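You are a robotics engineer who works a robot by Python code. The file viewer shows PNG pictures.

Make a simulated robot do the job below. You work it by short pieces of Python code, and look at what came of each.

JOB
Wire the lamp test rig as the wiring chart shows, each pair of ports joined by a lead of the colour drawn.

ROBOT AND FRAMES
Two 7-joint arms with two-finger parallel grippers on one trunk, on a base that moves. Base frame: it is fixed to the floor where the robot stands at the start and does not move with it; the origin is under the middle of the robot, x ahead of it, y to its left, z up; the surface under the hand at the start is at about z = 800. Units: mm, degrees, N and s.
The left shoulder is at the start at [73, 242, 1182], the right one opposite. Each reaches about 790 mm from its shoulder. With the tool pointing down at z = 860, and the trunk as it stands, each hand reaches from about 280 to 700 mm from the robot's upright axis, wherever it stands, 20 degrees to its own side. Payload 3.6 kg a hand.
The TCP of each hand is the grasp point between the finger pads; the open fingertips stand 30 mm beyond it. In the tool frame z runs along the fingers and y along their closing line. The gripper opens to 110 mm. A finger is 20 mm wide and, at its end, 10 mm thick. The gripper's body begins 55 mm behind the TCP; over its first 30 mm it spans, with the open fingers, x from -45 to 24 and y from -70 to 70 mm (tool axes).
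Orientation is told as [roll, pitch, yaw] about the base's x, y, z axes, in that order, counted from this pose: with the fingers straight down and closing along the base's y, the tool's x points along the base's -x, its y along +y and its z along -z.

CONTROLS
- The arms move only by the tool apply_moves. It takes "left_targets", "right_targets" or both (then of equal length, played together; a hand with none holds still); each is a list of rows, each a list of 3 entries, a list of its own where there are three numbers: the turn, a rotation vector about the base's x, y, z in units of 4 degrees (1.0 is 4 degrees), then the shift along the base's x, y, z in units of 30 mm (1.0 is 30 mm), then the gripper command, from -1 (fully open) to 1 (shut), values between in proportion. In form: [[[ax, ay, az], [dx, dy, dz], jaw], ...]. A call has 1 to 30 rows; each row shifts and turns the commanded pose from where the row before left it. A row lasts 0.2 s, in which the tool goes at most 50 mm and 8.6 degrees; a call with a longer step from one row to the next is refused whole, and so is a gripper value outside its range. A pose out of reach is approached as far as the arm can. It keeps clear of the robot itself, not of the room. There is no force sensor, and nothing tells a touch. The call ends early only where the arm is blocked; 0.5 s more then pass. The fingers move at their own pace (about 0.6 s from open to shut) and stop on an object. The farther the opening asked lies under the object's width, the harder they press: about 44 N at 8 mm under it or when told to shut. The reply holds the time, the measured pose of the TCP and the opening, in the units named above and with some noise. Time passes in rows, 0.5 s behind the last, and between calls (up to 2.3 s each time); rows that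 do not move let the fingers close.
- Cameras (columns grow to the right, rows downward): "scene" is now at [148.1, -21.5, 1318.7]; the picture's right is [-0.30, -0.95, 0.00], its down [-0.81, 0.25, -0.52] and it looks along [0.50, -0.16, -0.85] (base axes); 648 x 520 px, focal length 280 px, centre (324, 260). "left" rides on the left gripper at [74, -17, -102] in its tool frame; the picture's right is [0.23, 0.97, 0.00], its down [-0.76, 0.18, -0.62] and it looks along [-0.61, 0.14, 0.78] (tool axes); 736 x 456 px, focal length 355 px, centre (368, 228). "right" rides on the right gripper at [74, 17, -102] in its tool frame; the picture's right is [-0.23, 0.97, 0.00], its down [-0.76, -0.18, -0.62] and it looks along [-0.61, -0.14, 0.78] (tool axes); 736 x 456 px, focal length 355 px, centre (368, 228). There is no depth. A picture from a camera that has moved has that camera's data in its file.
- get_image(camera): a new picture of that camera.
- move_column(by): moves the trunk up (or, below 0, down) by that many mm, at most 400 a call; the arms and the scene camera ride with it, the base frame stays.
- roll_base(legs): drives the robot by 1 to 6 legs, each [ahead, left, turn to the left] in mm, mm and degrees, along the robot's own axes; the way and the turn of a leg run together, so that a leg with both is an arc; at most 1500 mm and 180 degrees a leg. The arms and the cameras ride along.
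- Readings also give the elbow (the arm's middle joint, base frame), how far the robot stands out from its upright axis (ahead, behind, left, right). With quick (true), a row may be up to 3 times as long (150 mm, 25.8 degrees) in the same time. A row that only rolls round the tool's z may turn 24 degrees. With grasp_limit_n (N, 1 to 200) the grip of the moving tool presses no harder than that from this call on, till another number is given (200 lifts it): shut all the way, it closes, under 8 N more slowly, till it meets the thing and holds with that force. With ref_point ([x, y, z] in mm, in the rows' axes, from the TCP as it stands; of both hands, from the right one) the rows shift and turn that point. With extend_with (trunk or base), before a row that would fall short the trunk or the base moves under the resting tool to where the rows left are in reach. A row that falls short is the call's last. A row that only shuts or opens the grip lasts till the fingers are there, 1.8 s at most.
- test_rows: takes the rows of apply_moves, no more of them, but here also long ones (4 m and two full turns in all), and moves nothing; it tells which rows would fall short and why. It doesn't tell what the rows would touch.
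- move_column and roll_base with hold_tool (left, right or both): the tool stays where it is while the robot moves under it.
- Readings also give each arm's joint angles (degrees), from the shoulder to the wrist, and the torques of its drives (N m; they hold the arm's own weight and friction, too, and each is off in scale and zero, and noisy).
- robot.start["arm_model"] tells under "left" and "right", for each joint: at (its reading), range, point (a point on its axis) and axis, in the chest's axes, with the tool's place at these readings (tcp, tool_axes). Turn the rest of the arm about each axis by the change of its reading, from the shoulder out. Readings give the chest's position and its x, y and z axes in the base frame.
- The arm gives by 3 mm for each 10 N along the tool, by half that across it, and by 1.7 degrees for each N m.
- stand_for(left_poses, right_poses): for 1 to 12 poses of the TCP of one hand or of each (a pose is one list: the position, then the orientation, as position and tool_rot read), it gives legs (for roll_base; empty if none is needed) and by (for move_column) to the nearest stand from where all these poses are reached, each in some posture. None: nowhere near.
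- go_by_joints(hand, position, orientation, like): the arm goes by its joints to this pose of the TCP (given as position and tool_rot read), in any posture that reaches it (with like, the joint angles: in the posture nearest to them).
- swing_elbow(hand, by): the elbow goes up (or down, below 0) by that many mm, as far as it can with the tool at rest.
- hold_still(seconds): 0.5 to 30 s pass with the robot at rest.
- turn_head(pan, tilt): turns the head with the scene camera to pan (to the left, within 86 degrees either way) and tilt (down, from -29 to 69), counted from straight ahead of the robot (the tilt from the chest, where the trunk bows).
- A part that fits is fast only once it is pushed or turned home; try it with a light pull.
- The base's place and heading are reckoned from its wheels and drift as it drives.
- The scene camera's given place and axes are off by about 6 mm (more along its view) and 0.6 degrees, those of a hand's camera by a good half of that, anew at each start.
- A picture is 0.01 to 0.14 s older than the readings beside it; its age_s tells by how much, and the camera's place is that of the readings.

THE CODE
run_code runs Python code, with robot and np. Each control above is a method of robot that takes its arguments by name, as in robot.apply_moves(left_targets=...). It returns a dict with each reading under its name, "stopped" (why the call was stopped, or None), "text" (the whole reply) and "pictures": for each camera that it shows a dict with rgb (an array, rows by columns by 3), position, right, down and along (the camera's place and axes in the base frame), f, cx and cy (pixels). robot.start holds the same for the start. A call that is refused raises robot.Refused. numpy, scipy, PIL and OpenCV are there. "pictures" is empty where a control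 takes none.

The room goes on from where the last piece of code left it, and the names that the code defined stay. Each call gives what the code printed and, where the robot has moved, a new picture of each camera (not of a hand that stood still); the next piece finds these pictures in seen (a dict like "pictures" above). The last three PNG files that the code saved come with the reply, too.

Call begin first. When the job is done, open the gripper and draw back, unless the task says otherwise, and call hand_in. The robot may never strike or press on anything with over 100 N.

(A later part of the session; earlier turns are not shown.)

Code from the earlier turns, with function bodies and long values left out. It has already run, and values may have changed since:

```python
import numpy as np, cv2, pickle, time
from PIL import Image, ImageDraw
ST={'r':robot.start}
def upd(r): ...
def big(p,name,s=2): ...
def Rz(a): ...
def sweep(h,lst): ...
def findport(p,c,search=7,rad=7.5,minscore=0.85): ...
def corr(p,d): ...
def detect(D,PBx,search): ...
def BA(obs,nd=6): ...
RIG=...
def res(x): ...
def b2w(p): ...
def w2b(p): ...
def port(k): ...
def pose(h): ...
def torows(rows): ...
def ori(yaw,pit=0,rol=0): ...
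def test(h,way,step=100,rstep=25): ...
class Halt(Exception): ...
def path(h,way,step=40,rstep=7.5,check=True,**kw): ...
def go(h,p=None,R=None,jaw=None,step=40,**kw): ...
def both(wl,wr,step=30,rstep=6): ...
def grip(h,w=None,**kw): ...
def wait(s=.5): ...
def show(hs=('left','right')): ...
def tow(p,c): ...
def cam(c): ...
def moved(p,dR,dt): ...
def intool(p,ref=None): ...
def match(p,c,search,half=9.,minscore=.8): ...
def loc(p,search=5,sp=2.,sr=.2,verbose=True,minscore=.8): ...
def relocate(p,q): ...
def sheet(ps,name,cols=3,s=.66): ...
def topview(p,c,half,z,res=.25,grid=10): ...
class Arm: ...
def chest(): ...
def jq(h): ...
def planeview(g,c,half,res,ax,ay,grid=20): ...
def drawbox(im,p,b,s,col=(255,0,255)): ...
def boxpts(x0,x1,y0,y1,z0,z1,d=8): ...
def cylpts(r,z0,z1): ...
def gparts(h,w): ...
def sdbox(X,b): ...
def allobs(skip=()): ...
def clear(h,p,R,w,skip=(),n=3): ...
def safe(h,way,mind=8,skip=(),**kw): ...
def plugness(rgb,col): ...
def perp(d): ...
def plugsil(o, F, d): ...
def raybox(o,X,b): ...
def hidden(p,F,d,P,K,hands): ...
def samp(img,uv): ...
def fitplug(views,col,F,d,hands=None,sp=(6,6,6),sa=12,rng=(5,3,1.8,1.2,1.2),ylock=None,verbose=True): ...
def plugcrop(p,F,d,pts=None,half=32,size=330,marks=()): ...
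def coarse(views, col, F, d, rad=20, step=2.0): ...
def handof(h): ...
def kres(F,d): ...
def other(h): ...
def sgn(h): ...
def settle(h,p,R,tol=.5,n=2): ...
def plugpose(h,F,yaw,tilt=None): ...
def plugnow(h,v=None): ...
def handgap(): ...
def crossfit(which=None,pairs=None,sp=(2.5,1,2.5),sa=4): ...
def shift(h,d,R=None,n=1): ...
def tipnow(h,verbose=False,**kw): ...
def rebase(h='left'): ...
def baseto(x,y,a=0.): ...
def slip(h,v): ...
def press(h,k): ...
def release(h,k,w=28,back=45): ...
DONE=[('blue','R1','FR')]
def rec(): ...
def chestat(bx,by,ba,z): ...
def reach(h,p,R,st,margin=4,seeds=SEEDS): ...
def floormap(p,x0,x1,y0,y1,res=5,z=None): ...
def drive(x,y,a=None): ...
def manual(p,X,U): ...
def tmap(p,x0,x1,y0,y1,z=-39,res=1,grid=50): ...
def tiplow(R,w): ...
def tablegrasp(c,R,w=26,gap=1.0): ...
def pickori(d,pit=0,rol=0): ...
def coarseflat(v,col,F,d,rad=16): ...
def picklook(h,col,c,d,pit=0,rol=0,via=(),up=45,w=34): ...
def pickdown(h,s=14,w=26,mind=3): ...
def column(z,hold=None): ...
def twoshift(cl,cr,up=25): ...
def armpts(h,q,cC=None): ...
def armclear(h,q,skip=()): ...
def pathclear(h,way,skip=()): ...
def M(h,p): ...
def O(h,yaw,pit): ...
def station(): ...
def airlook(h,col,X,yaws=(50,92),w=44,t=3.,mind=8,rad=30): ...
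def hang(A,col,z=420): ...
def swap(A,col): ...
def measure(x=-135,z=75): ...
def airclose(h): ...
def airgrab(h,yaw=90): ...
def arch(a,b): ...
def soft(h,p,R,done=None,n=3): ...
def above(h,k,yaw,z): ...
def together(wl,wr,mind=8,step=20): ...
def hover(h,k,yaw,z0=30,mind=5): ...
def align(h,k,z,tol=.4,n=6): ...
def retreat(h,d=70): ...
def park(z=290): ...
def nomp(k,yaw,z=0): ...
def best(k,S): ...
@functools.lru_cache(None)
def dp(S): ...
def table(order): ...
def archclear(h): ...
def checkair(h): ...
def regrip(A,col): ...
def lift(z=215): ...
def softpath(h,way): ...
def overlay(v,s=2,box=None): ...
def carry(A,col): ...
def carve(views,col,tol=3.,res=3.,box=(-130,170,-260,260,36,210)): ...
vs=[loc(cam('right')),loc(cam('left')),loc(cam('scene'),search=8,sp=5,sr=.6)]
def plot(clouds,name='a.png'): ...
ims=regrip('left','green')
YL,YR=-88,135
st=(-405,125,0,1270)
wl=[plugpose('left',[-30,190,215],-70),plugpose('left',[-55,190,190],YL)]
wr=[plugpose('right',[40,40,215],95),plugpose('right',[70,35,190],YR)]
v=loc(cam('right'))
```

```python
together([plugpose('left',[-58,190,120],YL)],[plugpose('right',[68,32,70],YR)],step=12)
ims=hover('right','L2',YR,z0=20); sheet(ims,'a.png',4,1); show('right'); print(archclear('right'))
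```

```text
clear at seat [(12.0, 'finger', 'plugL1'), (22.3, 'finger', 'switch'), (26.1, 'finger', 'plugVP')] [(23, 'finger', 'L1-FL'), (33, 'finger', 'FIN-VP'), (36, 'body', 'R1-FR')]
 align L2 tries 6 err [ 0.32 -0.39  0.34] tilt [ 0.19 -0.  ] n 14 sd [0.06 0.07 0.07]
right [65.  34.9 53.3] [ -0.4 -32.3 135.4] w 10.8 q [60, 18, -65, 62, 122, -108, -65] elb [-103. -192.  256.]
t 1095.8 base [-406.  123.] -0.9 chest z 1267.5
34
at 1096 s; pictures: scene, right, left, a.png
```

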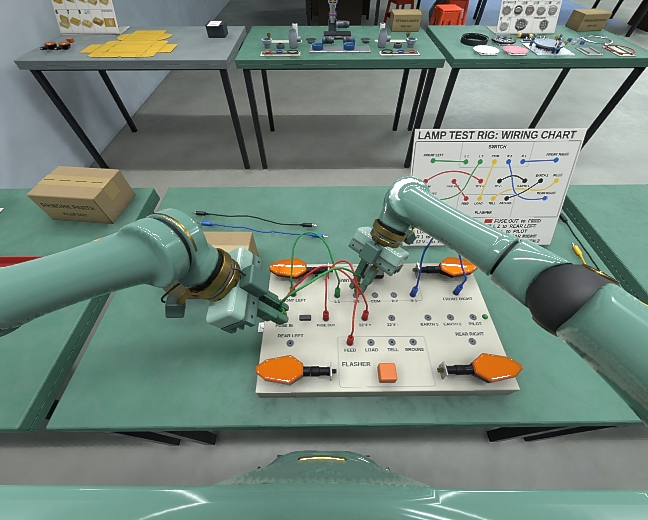

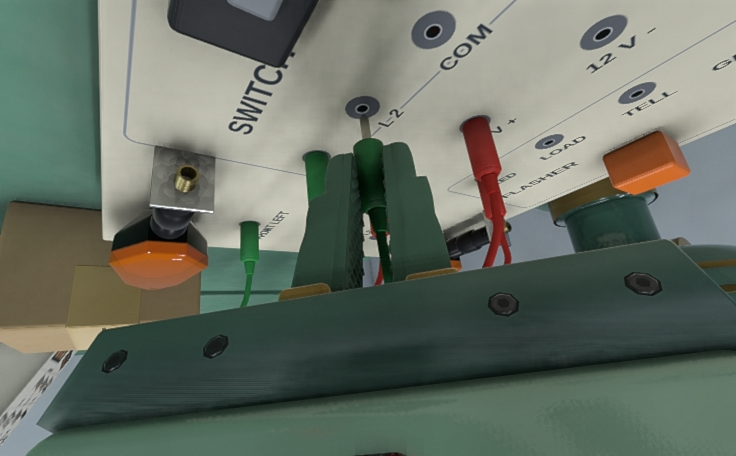

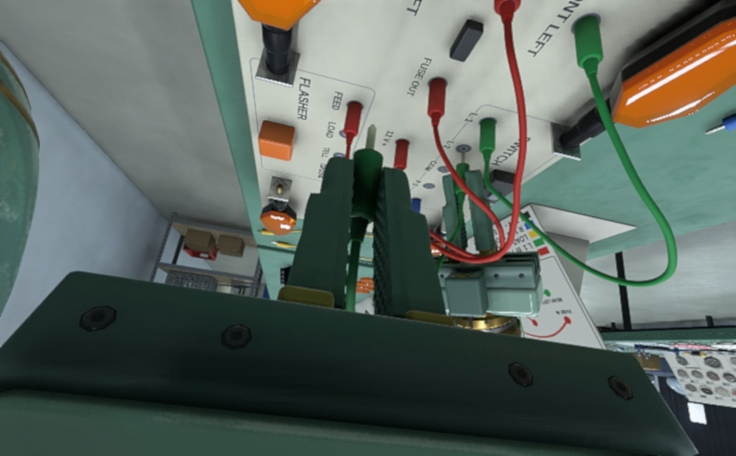

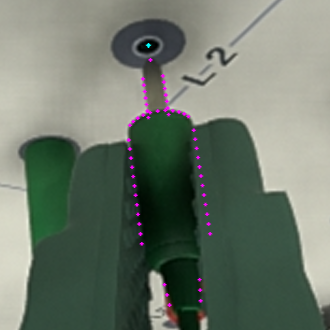

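```python
ims=press('right','L2')[-1:]; ims+=release('right','L2',w=22,back=40)
p,R=pose('right'); safe('right',[(p+[5,-8,60],R,None,15),(p+[-5,-25,170],R),([-20,-110,290],O('right',80,-20))],step=20,mind=3)
ims+=hover('left','RL',YL); sheet(ims,'a.png',4,1)
```

```text
cmd -3.2 tip [ 0.09  0.14 -3.72] n 14
  cmd -9.2 tip [ 0.06  0.21 -9.54] n 14
  cmd -21.5 tip [  0.04   0.32 -16.32] n 12
  cmd -23.5 tip [  0.03   0.35 -16.35] n 13
  cmd -15.3 tip [  0.06   0.27 -16.31] n 13
  cmd -20.3 tip [  0.06   0.31 -16.34] n 13
plug F [58.26 44.06 -0.87] d [ 0.01 -0.   -1.  ] n [[24, 2, 4, 11, 0], [24, 2, 6, 11, 0]] med 0.14 sd [0.17 0.19 0.21 0.75 0.63]
clear at seat [(4.5, 'finger', 'lampRL'), (18.7, 'finger', 'plugFIN'), (22.8, 'body', 'lampRL')] [(21, 'body', 'FIN-VP'), (28, 'finger', 'FIN-VP'), (62, 'wrist', 'FIN-VP')]
 align RL tries 6 err [0.41 0.59 0.1 ] tilt [-0.1   0.07] n 10 sd [0.08 0.1  0.11]
at 1117 s; pictures: scene, right, left, a.png
```

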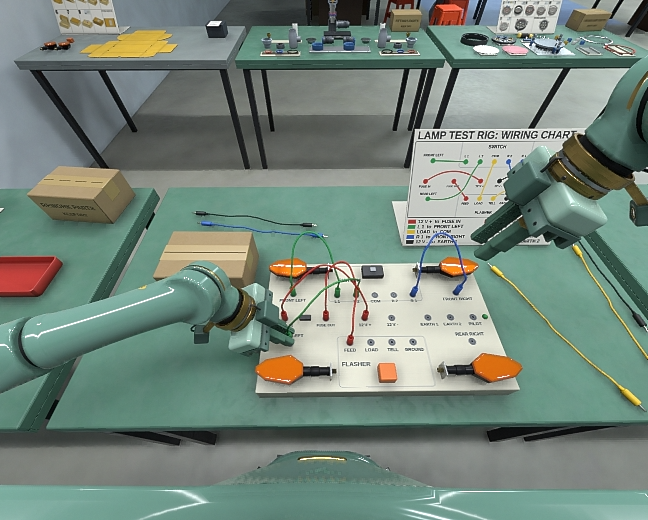

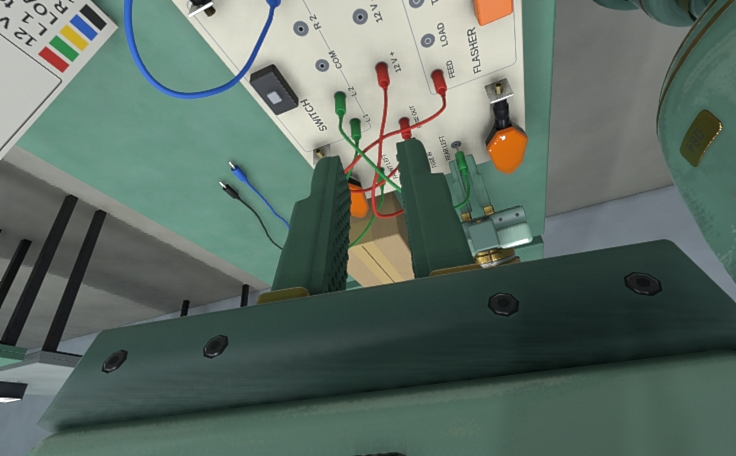

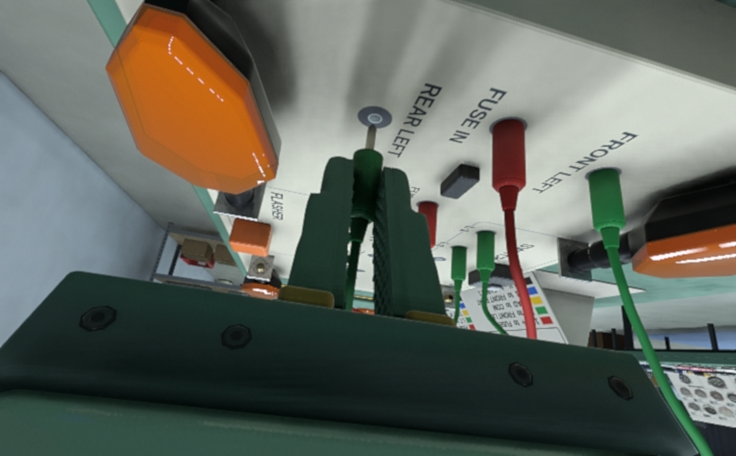

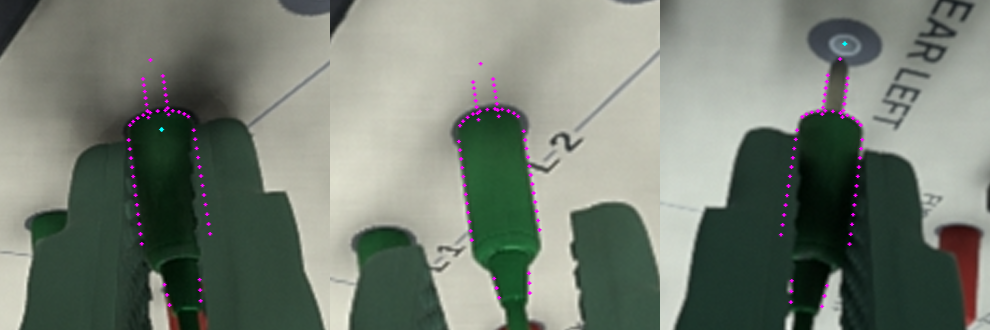

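```python
ims=press('left','RL')[-1:]; ims+=release('left','RL',w=22); retreat('left',90)
DONE.append(('green','RL','L2'))
safe('left',[([-60,360,300],O('left',60,-15))],step=30)
baseto(-490,123); baseto(-490,-250); rebase('left')
ims+=[picklook('right','yellow',(-160,-486),(-.86,-.51),via=[([-130,-486,200],ori(31,0))])]
sheet(ims,'a.png',4,1)
```

```text
cmd -3.2 tip [-0.05  0.49 -3.39] n 7
  cmd -9.2 tip [ 0.04  0.17 -8.6 ] n 5
  cmd -21.5 tip [  0.12   0.06 -16.06] n 4
  cmd -23.5 tip [  0.13   0.03 -16.08] n 4
  cmd -15.1 tip [  0.08   0.19 -16.  ] n 4
  cmd -20.1 tip [  0.07   0.14 -15.96] n 4
plug F [-54.94 189.94  -0.03] d [ 0.01  0.   -1.  ] n [[24, 1, 6, 7, 0], [23, 2, 6, 3, 0]] med 0.24 sd [0.07 0.2  0.21 0.95 0.26]
loc left n 32 med px 0.03 d [ 2.97  0.42  1.07 -0.14  0.07 -0.17] sd [0.58 0.4  0.42]
coarse 1.00 [ 0.5 -1.   0. ]
plug F [-171.1  -491.88  -38.73] d [-0.87 -0.48 -0.11] n [[24, 13, 6, 5, 1]] med 0.27 sd [0.14 0.1  0.15 1.99 0.33]
at 1138 s; pictures: scene, right, left, a.png
```

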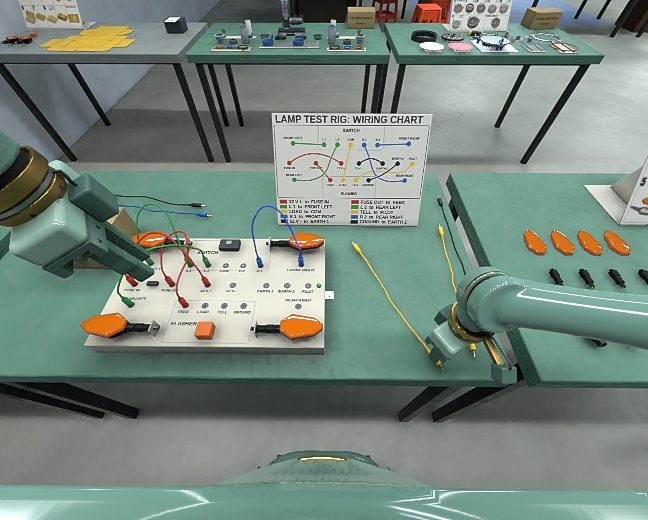

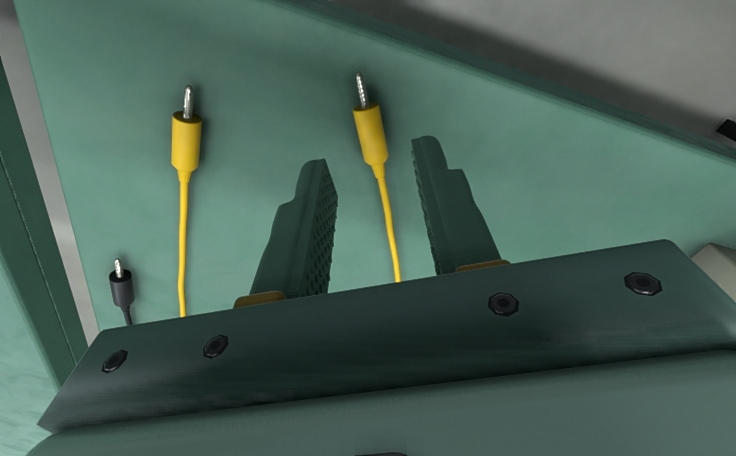

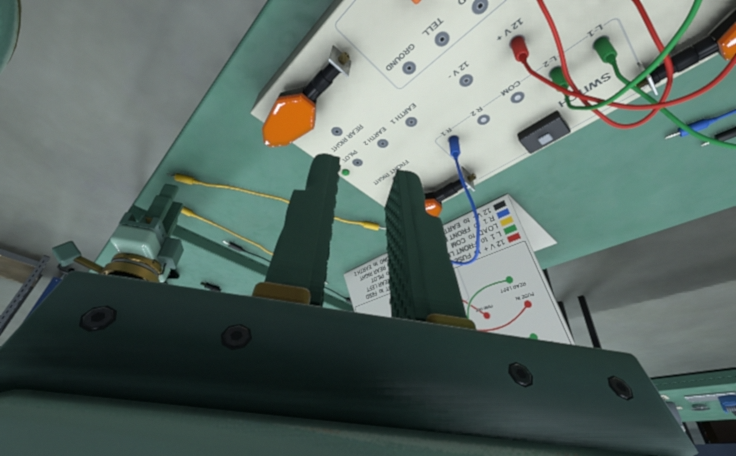

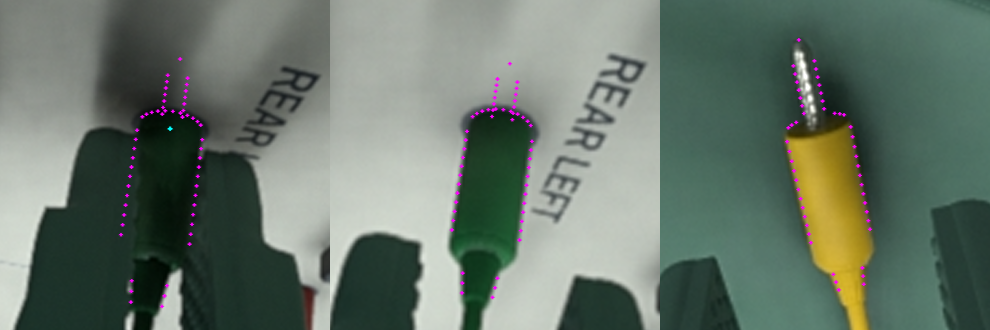

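```python
ims=[pickdown('right')]
R=pose('right')[1]
safe('right',[([-150,-480,60],R,None,12),([-100,-450,200],R),([-60,-430,315],ori(50,0))],step=18,mind=1)
ims+=carry('right','yellow'); sheet(ims,'a.png',4,1); checkair('left')
```

```text
[(60.0, '', '')]
miss [ 0.35  1.02 -0.37]
width 10.6
loc right n 23 med px 0.03 d [ 2.96 -3.78  1.57  0.    0.02 -0.15] sd [1.17 1.   0.85]
coarse [5.  2.5 7.5] score 0.97
plug F [-167.76   -4.01   85.92] d [ 0.01 -0.01 -1.  ] n [[24, 10, 6, 11, 1], [24, 7, 6, 11, 0]] med 0.27 sd [0.1  0.16 0.16 0.53 0.33]
at 1177 s; pictures: scene, right, left, a.png
```

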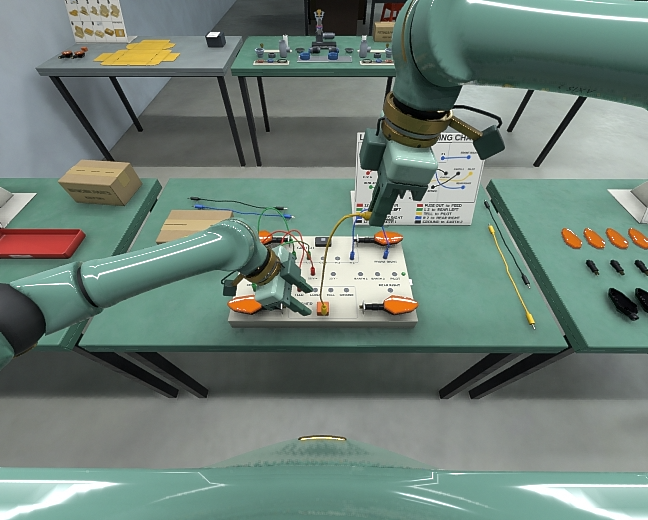

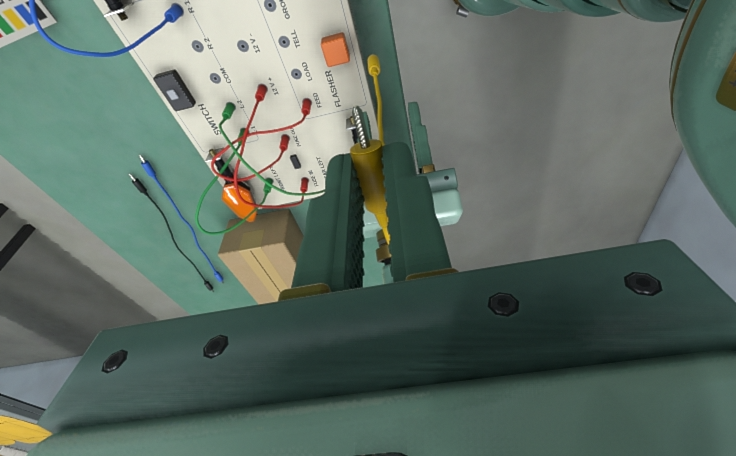

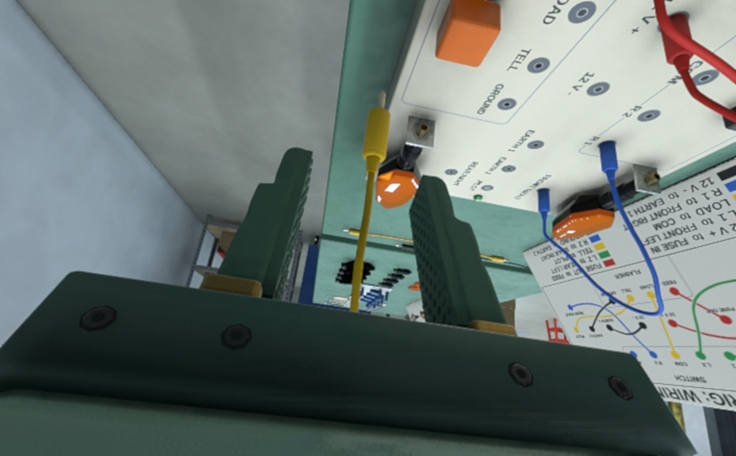

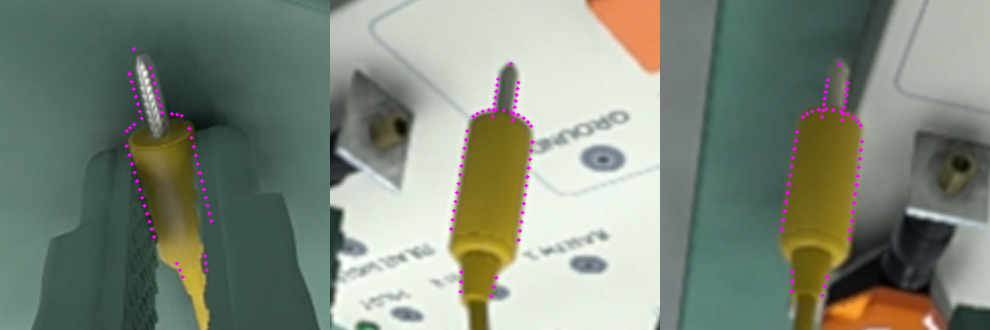

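```python
ims=regrip('right','yellow'); sheet(ims,'a.png',4,1)
```

```text
before closing [-0.47  0.25  0.15]
width 10.8
coarse [ 5. -5. -5.] score 0.88
plug F [-167.77  -11.28   90.65] d [-0.01  0.23 -0.97] n [[24, 6, 4, 5, 1], [24, 4, 5, 11, 0]] med 0.15 sd [0.09 0.18 0.21 0.57 0.36]
before closing [ 0.96  0.89 -1.46]
width 10.9
loc left n 13 med px 0.03 d [ 0.12  1.78 -0.34 -0.03 -0.09  0.  ] sd [0.16 0.23 0.26]
loc right n 22 med px 0.04 d [-1.34  0.98  1.04 -0.07  0.   -0.01] sd [0.12 0.16 0.15]
plug F [ 7.85  0.31 37.02] d [ 0.54 -0.    0.84] n [[0, 10, 3, 11, 1], [8, 12, 4, 11, 1]] med 0.17 sd [0.08 0.09 0.09 0.3  0.34]
left tip [16.57  0.27 50.68] theta 32.6
plug F [ 8.98  0.56 37.06] d [0.55 0.   0.84] n [[1, 10, 3, 11, 1], [8, 12, 3, 11, 1]] med 0.26 sd [0.07 0.08 0.09 0.3  0.37]
right tip [17.8   0.6  50.64] theta 33.0
at 1207 s; pictures: scene, right, left, a.png
```

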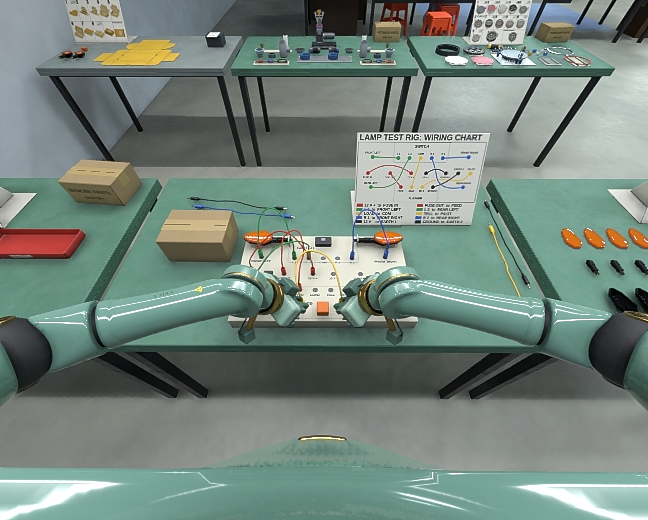

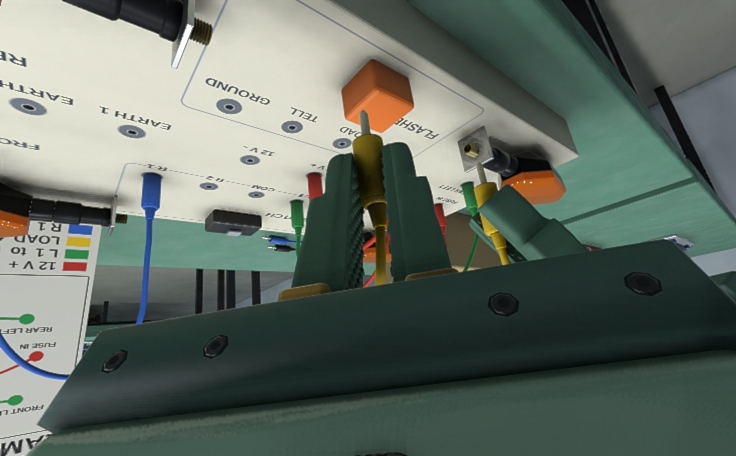

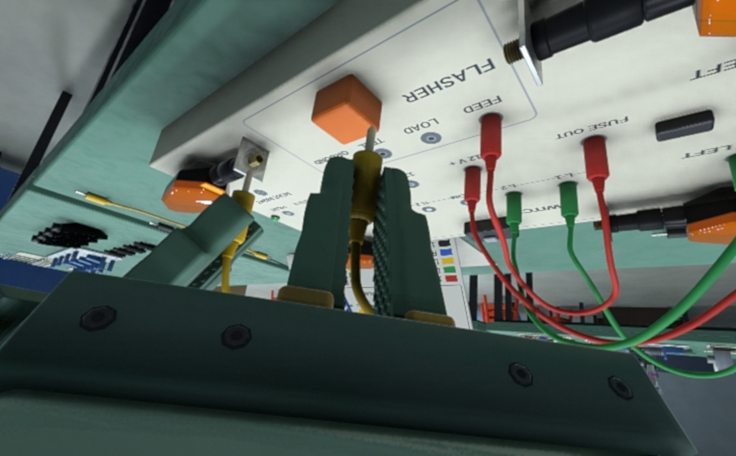

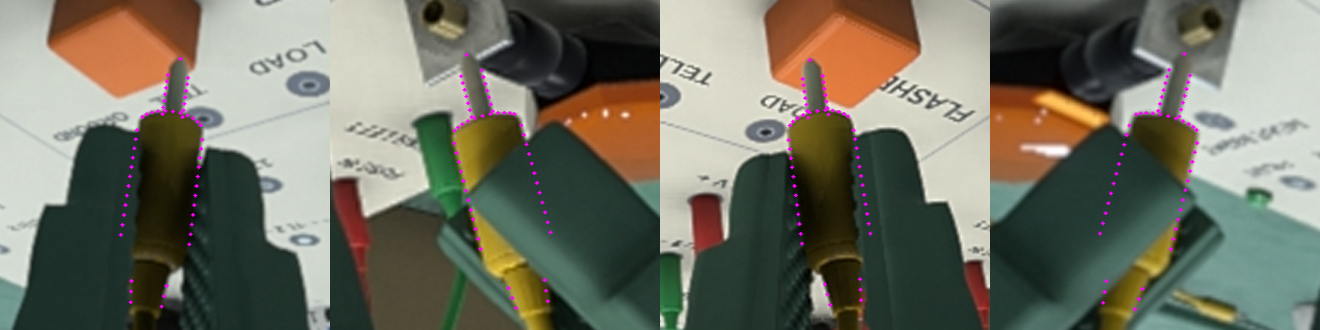

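```python
YR=163; st=(-405,125,0,1250)
print([reach('right',*above('right','COM',YR,z),st) for z in(0,190)])
lift(); column(1250,'both'); baseto(*st[:2]); rebase()
wl=[plugpose('left',[-50,130,215],-70),plugpose('left',[-80,70,190],-75),plugpose('left',[-95,35,110],-75)]; wr=[plugpose('right',[40,10,215],100),plugpose('right',[58,-3,190],YR),plugpose('right',[58,-3,70],YR)]
print(softpath('left',wl),softpath('right',wr))
together(wl,wr,step=15); print(handgap())
ims=hover('right','COM',YR,z0=20); sheet(ims,'a.png',4,1); show(); print(archclear('right'))
```

```text
[array([  66.13,   15.35,  -71.66,   52.  ,  131.72, -125.53,  -84.17]), None]
loc left n 14 med px 0.07 d [-3.73 -0.05  0.22 -0.13 -0.4   0.05] sd [1.49 0.68 1.13]
(13, 'finger', 'FOUT-FEED') (25, 'finger', 'RL-L2')
Traceback (most recent call last):
  File "code98", line 7, in <module>
    together(wl,wr,step=15); print(handgap())
    ~~~~~~~~^^^^^^^^^^^^^^^
Halt: right hand would fall short: row 13 (row 13: joint 5 at its end (1 is at the shoulder); short by 1.0 mm and 4.0 degrees; another posture of the arm reaches the last pose; with extend_with the robot looks for a place from which the rows are in reach)
at 1217 s; pictures: scene, right, left
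```

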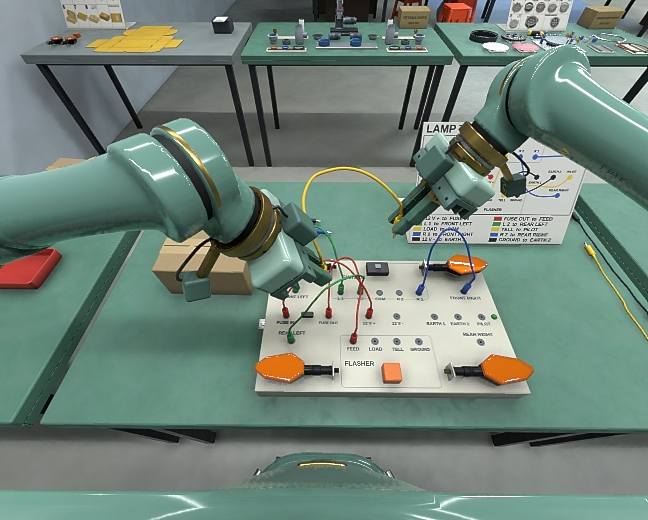

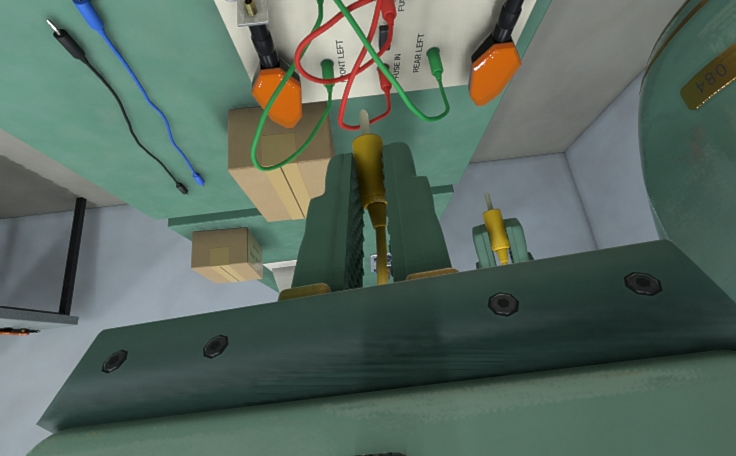

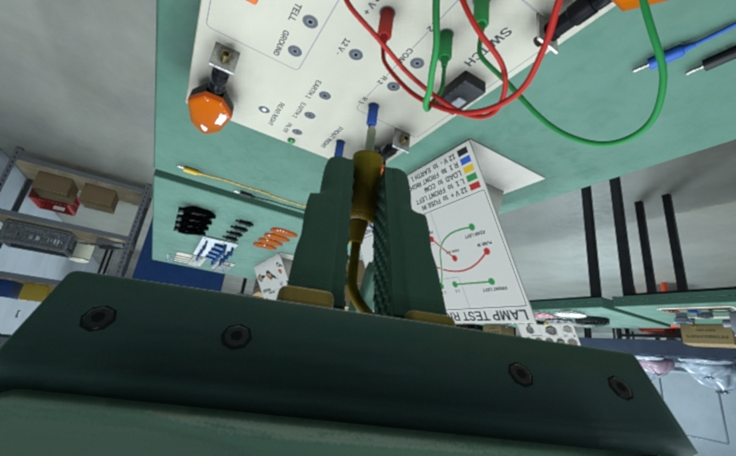

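```python
wl=[plugpose('left',[-80,70,190],-75),plugpose('left',[-95,40,150],-75),plugpose('left',[-100,30,110],-75)]; wr=[plugpose('right',[58,0,170],145),plugpose('right',[58,-3,115],YR),plugpose('right',[58,-3,70],YR)]
print(softpath('left',wl),softpath('right',wr))
together(wl,wr,step=15); print(handgap()); rebase('right')
ims=hover('right','COM',YR,z0=20); sheet(ims,'a.png',4,1); show(); print(archclear('right'))
```

```text
(21, 'finger', 'FOUT-FEED') (25, 'finger', 'RL-L2')
135.11807070097586
loc right n 11 med px 0.04 d [ 2.46 -1.5   0.93  0.12  0.11 -0.1 ] sd [0.16 0.17 0.15]
clear at seat [(10.1, 'finger', 'plugL2'), (17.6, 'finger', 'switch'), (41.0, 'body', 'stemFR')] [(15, 'finger', 'RL-L2'), (26, 'body', 'R1-FR'), (47, 'body', 'RL-L2')]
 align COM tries 2 err [-0.11  0.09  0.54] tilt [-0.18  0.04] n 14 sd [0.07 0.07 0.07]
left [-101.9   42.3  146. ] [  0.3 -32.5 -75.6] w 11.2 q [66, 16, -84, 125, 75, -90, 55] elb [-86. 425. 250.]
right [72.1 -5.5 55.6] [ -0.  -33.1 162.6] w 10.9 q [65, 16, -66, 54, 133, -133, -77] elb [ -79. -175.  259.]
t 1224.8 base [-405.  123.] 0.0 chest z 1248.8
36
at 1225 s; pictures: scene, right, left, a.png
```

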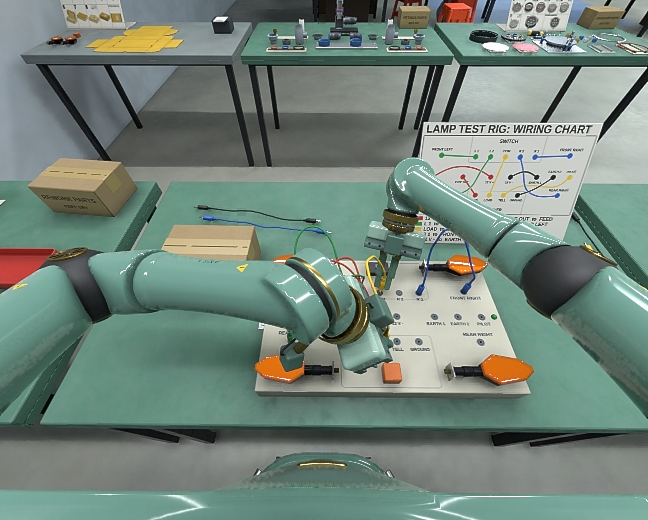

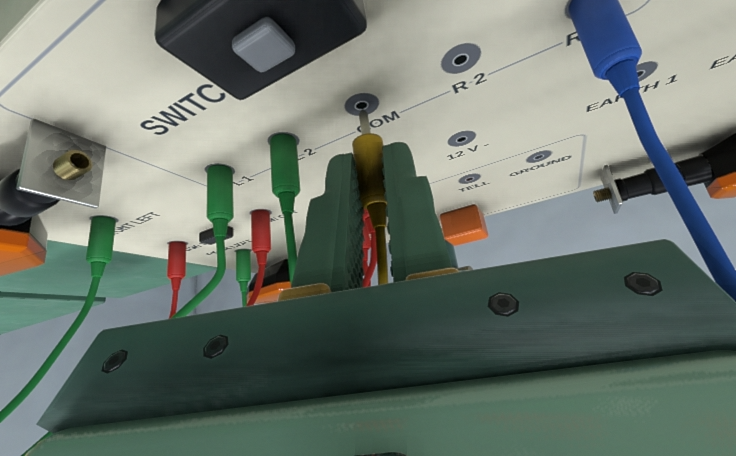

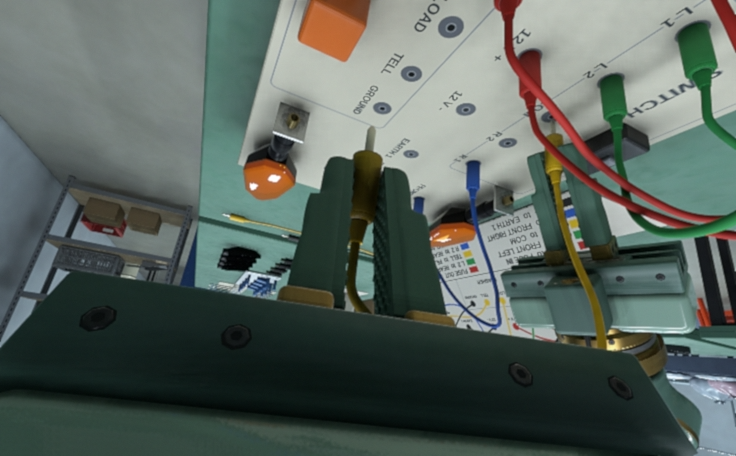

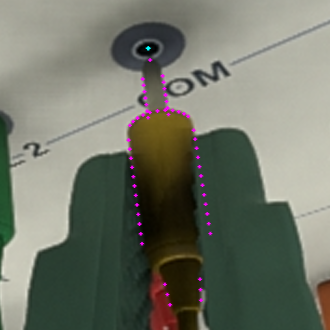

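```python
ims=press('right','COM')[-1:]; ims+=release('right','COM',w=22,back=35)
p,R=pose('right'); safe('right',[(p+[8,-3,70],R,None,15),(p+[0,-15,150],ori(135,-30)),([-20,-130,290],O('right',80,-20))],step=20,mind=3)
def basehold(x,y,hold):
    bx,by,ba=ST['r']['robot x, y, heading']; d=Rz(-ba)@(w2b([x,y,0])-[bx,by,0])
    r=upd(robot.roll_base(legs=[[float(d[0]),float(d[1]),0.]],hold_tool=hold))
    if r['stopped']: raise Halt(r['stopped'])
basehold(-540,-20,'left'); show(); rebase('left')
YL=8
safe('left',[plugpose('left',[-95,20,90],-30),plugpose('left',[-70,18,70],YL)],step=15)
ims+=hover('left','LOAD',YL); sheet(ims,'a.png',4,1)
```

```text
cmd -3.2 tip [ 0.44  0.4  -3.03] n 14
  cmd -9.2 tip [-0.13  0.28 -8.14] n 14
  cmd -21.5 tip [ -0.28   0.39 -16.43] n 13
  cmd -23.5 tip [ -0.3    0.42 -16.45] n 13
  cmd -15.4 tip [ -0.23   0.36 -16.4 ] n 14
  cmd -20.4 tip [ -0.28   0.39 -16.42] n 14
plug F [58.19  0.16 -0.77] d [-0.01  0.   -1.  ] n [[24, 1, 6, 11, 0], [24, 0, 6, 11, 0]] med 0.17 sd [0.28 0.14 0.23 0.44 0.91]
left [-100.2   42.7  145.3] [  0.3 -32.4 -75.4] w 10.8 q [66, 39, -72, 113, 94, -76, 14] elb [-257.  396.  284.]
right [-150.9 -273.8  290.7] [ -0.  -19.6  80.3] w 21.8 q [87, 70, -66, 123, 138, -105, 8] elb [-350. -546.  392.]
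t 1243.3 base [-540.  -24.] 0.3 chest z 1248.5
loc left n 16 med px 0.03 d [-0.21  0.63  1.02  0.02 -0.02 -0.03] sd [0.21 0.22 0.23]
clear at seat [(8.2, 'finger', 'plugFEED'), (24.3, 'finger', 'flasher'), (38.8, 'body', 'flasher')] [(16, 'finger', 'FOUT-FEED'), (22, 'body', 'FOUT-FEED'), (44, 'wrist', 'FOUT-FEED')]
 align LOAD tries 6 err [ 0.74 -0.76  0.24] tilt [-0.22  0.2 ] n 21 sd [0.04 0.04 0.04]
at 1253 s; pictures: scene, right, left, a.png
```

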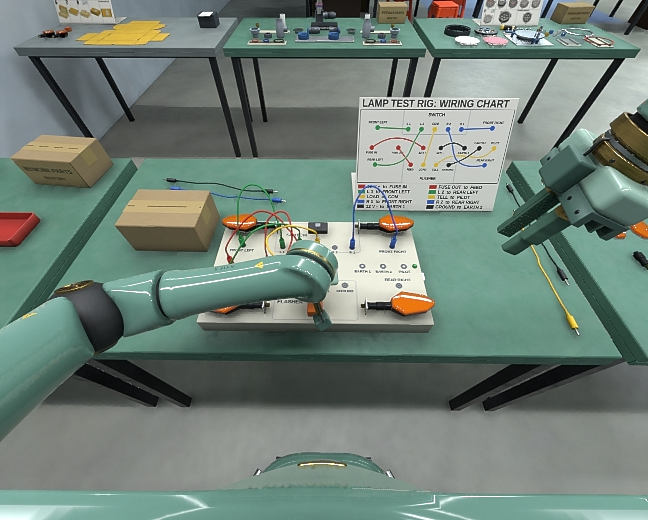

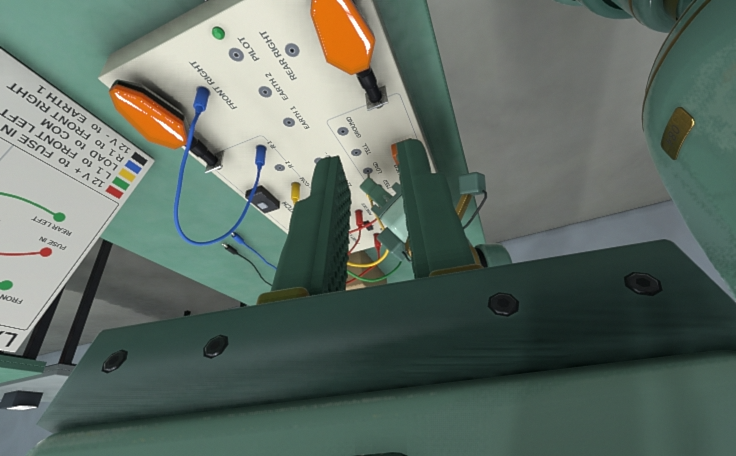

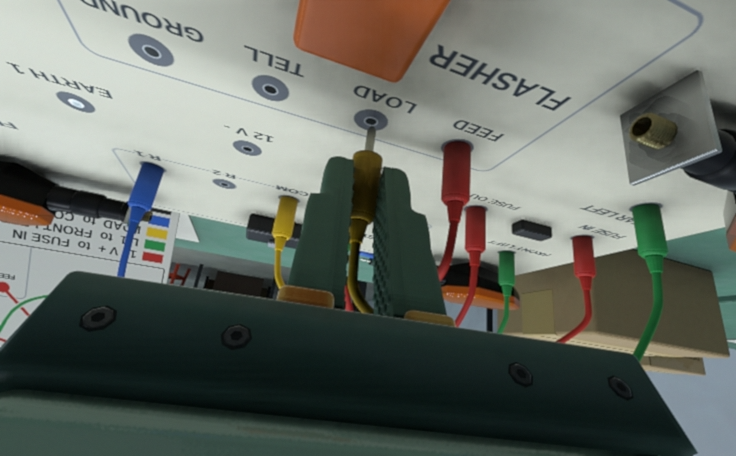

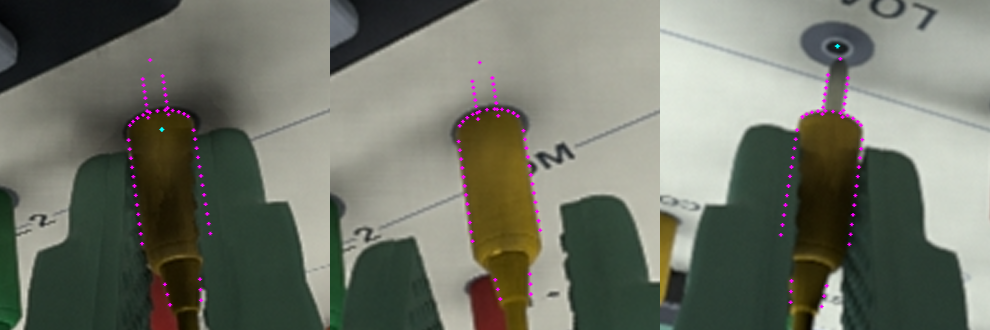

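```python
v=align('left','LOAD',2.5,tol=.45)
ims=press('left','LOAD')[-2:]; ims+=release('left','LOAD',w=22); retreat('left',60)
DONE.append(('yellow','COM','LOAD'))
safe('left',[([-150,60,250],ori(-30,-20)),([-150,200,290],O('left',60,-15))],step=25)
sheet(ims,'a.png',4,1)
a=loc(cam('right')); b=cam('scene'); sheet([a['rgb'][::-1,::-1][156:,176:636],cv2.resize(b['rgb'][170:320,200:430],None,fx=2,fy=2,interpolation=cv2.INTER_CUBIC)],'b.png',2,1.5)
```

```text
align LOAD tries 2 err [-0.25  0.21  0.37] tilt [-0.21  0.19] n 21 sd [0.04 0.04 0.04]
  cmd -3.2 tip [ 0.    0.15 -2.51] n 24
  cmd -9.2 tip [-0.37 -0.07 -8.2 ] n 21
  cmd -21.5 tip [ -0.39  -0.08 -15.72] n 19
  cmd -23.5 tip [ -0.36  -0.08 -15.73] n 19
  cmd -14.7 tip [ -0.47  -0.06 -15.68] n 20
  cmd -19.7 tip [ -0.4   -0.07 -15.71] n 20
plug F [-54.97  21.96  -0.7 ] d [ 0.    0.01 -1.  ] n [[24, 5, 6, 5, 0], [24, 2, 6, 5, 1]] med 0.20 sd [0.19 0.08 0.18 0.29 0.69]
loc right n 26 med px 0.03 d [ 0.3  -1.79  0.77 -0.    0.01  0.06] sd [0.55 0.41 0.58]
at 1268 s; pictures: scene, left, a.png, b.png
```

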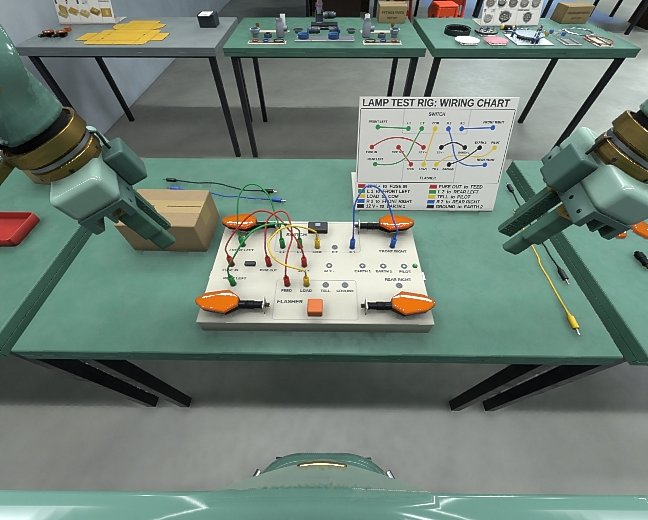

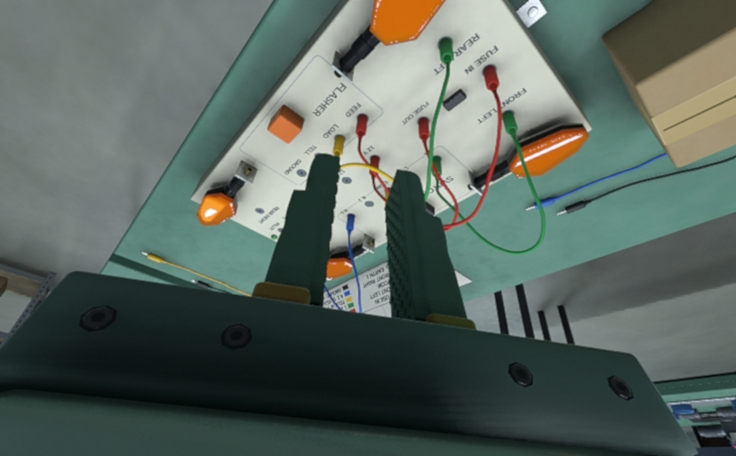

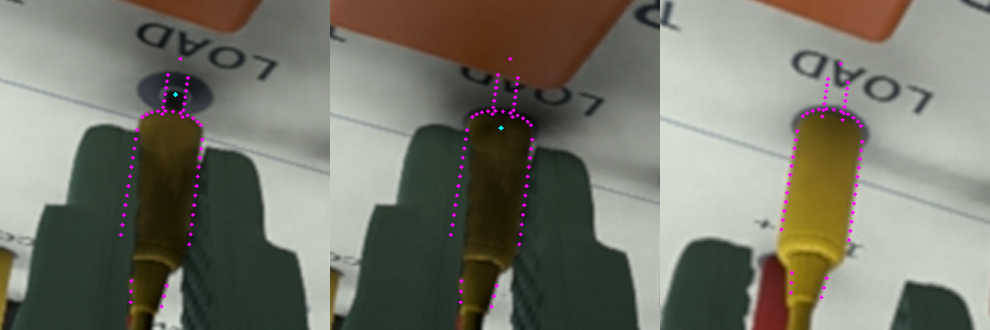

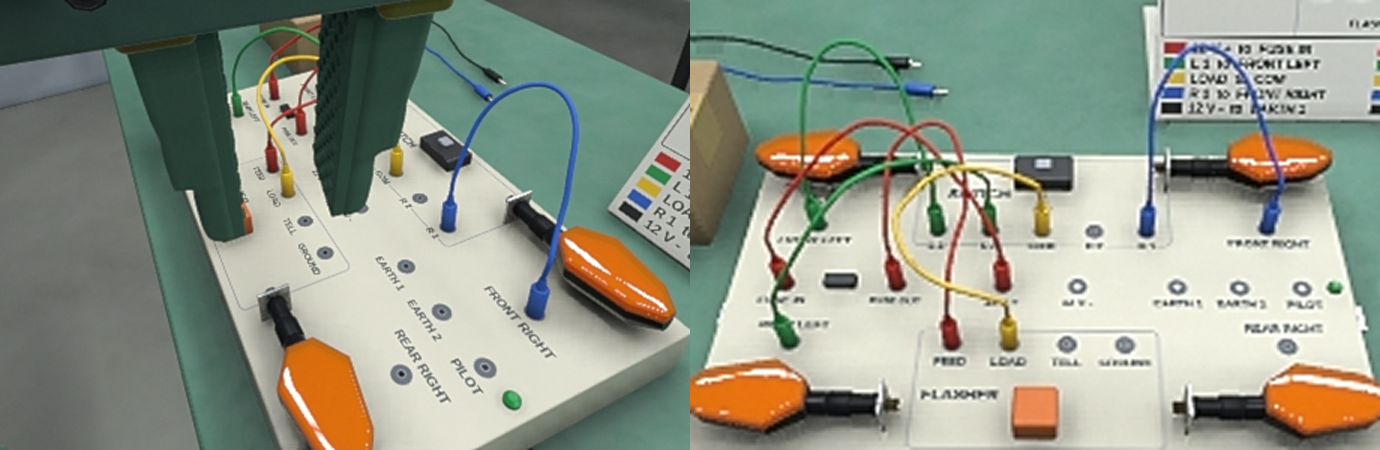

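```python
safe('left',[([-200,240,300],O('left',60,-15))]); safe('right',[([-190,-250,300],O('right',60,-15))])
baseto(-470,330); column(1190,'both'); baseto(-470,330,30); baseto(-392,300,30); rebase('right'); show()
ims=[picklook('right','black',(330,168),(-.15,-1),via=[([200,120,290],ori(80,0)),([320,165,230],ori(81,0))])]
sheet(ims,'a.png',4,1); show('right'); print(archclear('right'),armclear('right',jq('right')))
```

```text
loc: too few 0
left [-217.6  694.3  299.7] [  0.1 -14.9 -30.9] w 21.8 q [82, 66, -38, 134, 161, -136, 60] elb [-457.  860.  324.]
right [ 28.  271.1 299. ] [  0.2 -14.8  89. ] w 21.8 q [108, 67, -68, 133, 151, -116, 49] elb [ 50. -46. 378.]
t 1277.4 base [-389.  297.] 29.3 chest z 1191.2
coarse 0.80 [-2.5  2.   0. ]
plug F [324.05 154.45 -38.77] d [-0.07 -0.99  0.07] n [[22, 12, 6, 2, 1]] med 0.12 sd [0.07 0.13 0.15 1.5  0.33]
right [328.2 171.1  31.8] [-0.   0.1 81.8] w 33.5 q [72, 50, -66, 58, 105, -102, -16] elb [ 73.  29. 257.]
t 1281.8 base [-390.  297.] 29.3 chest z 1193.2
76 (156.7, 'arm', 'stemFL')
at 1282 s; pictures: scene, right, left, a.png
```

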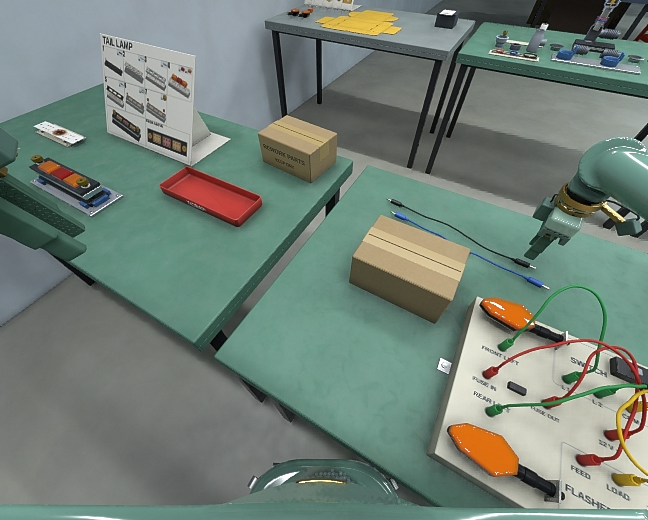

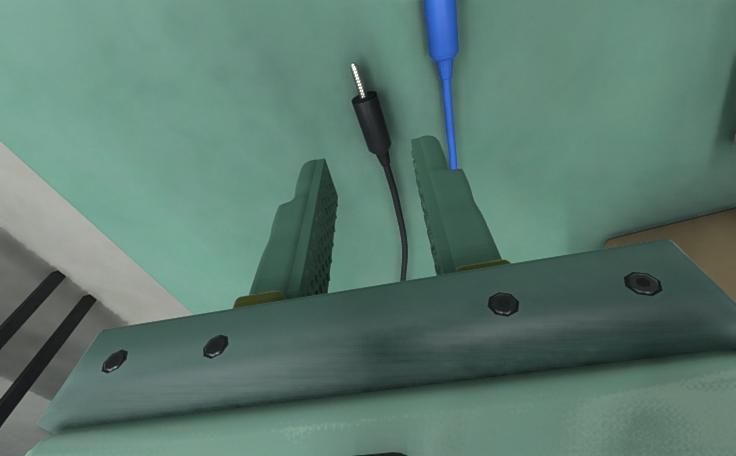

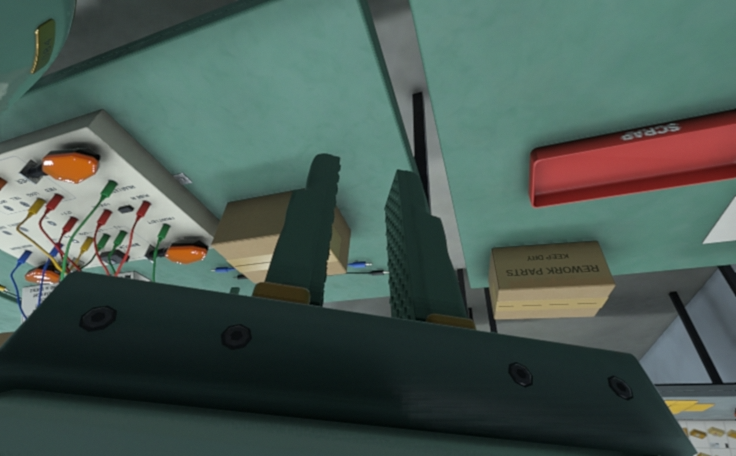

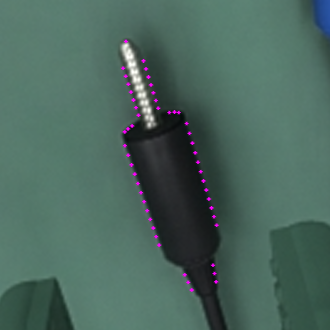

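```python
ims=[pickdown('right',w=24)]
R=pose('right')[1]
safe('right',[([326,170,60],R,None,12),([326,175,200],R),([320,180,300],R)],step=18,mind=1)
ims+=carry('right','black'); sheet(ims,'a.png',4,1); checkair('left')
```

```text
[(60.0, '', '')]
miss [-0.36 -1.82 -1.06]
width 10.9
loc right n 26 med px 0.06 d [ 2.53 -2.82  2.09  0.11  0.22 -0.09] sd [1.1  0.93 0.77]
coarse [ 5.  -7.5  5. ] score 0.63
plug F [-169.41  -11.2    82.01] d [ 0.   -0.04 -1.  ] n [[24, 10, 6, 11, 1], [24, 8, 5, 9, 1]] med 0.25 sd [0.09 0.18 0.14 0.61 0.33]
at 1331 s; pictures: scene, right, left, a.png
```

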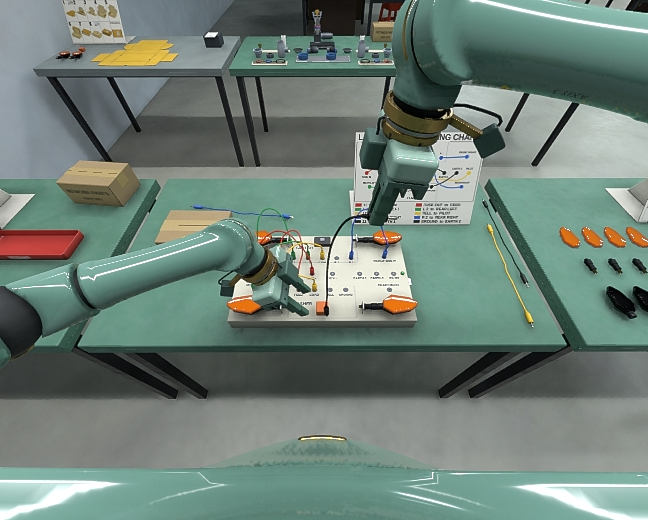

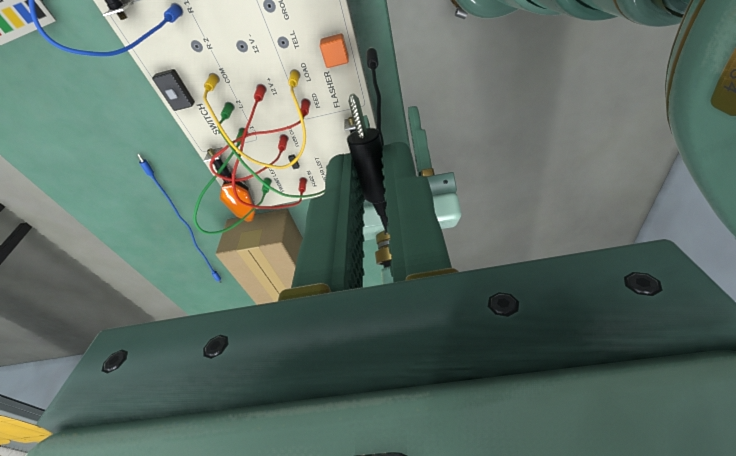

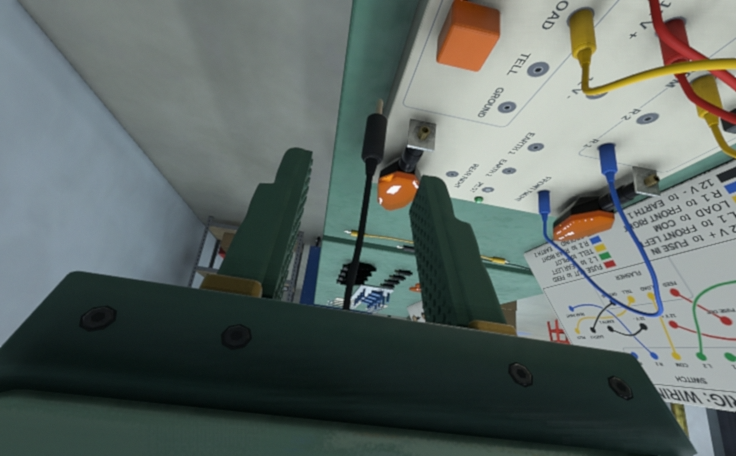

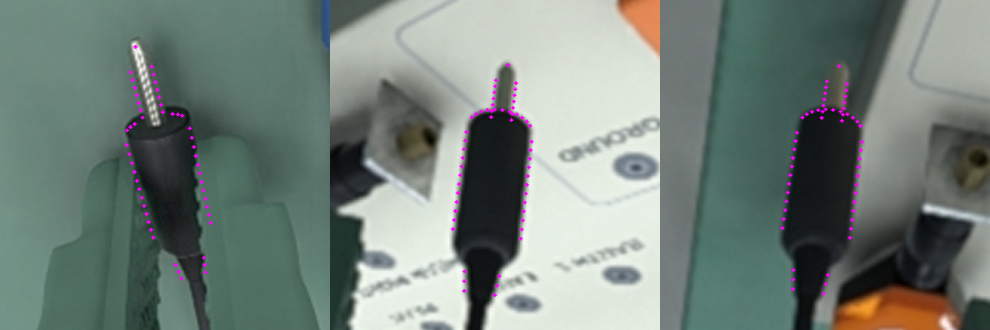

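```python
ims=airgrab('left'); ims+=swap('right','black'); sheet(ims,'a.png',4,1); checkair('right')
```

```text
before closing [-0.05 -0.33  2.27]
width 10.8
coarse [ 0.  -2.5 -5. ] score 0.81
plug F [-173.11  -11.16   87.77] d [-0.    0.16 -0.99] n [[24, 6, 6, 11, 1], [23, 4, 6, 11, 1]] med 0.26 sd [0.12 0.16 0.16 0.48 0.39]
at 1352 s; pictures: scene, right, left, a.png
```

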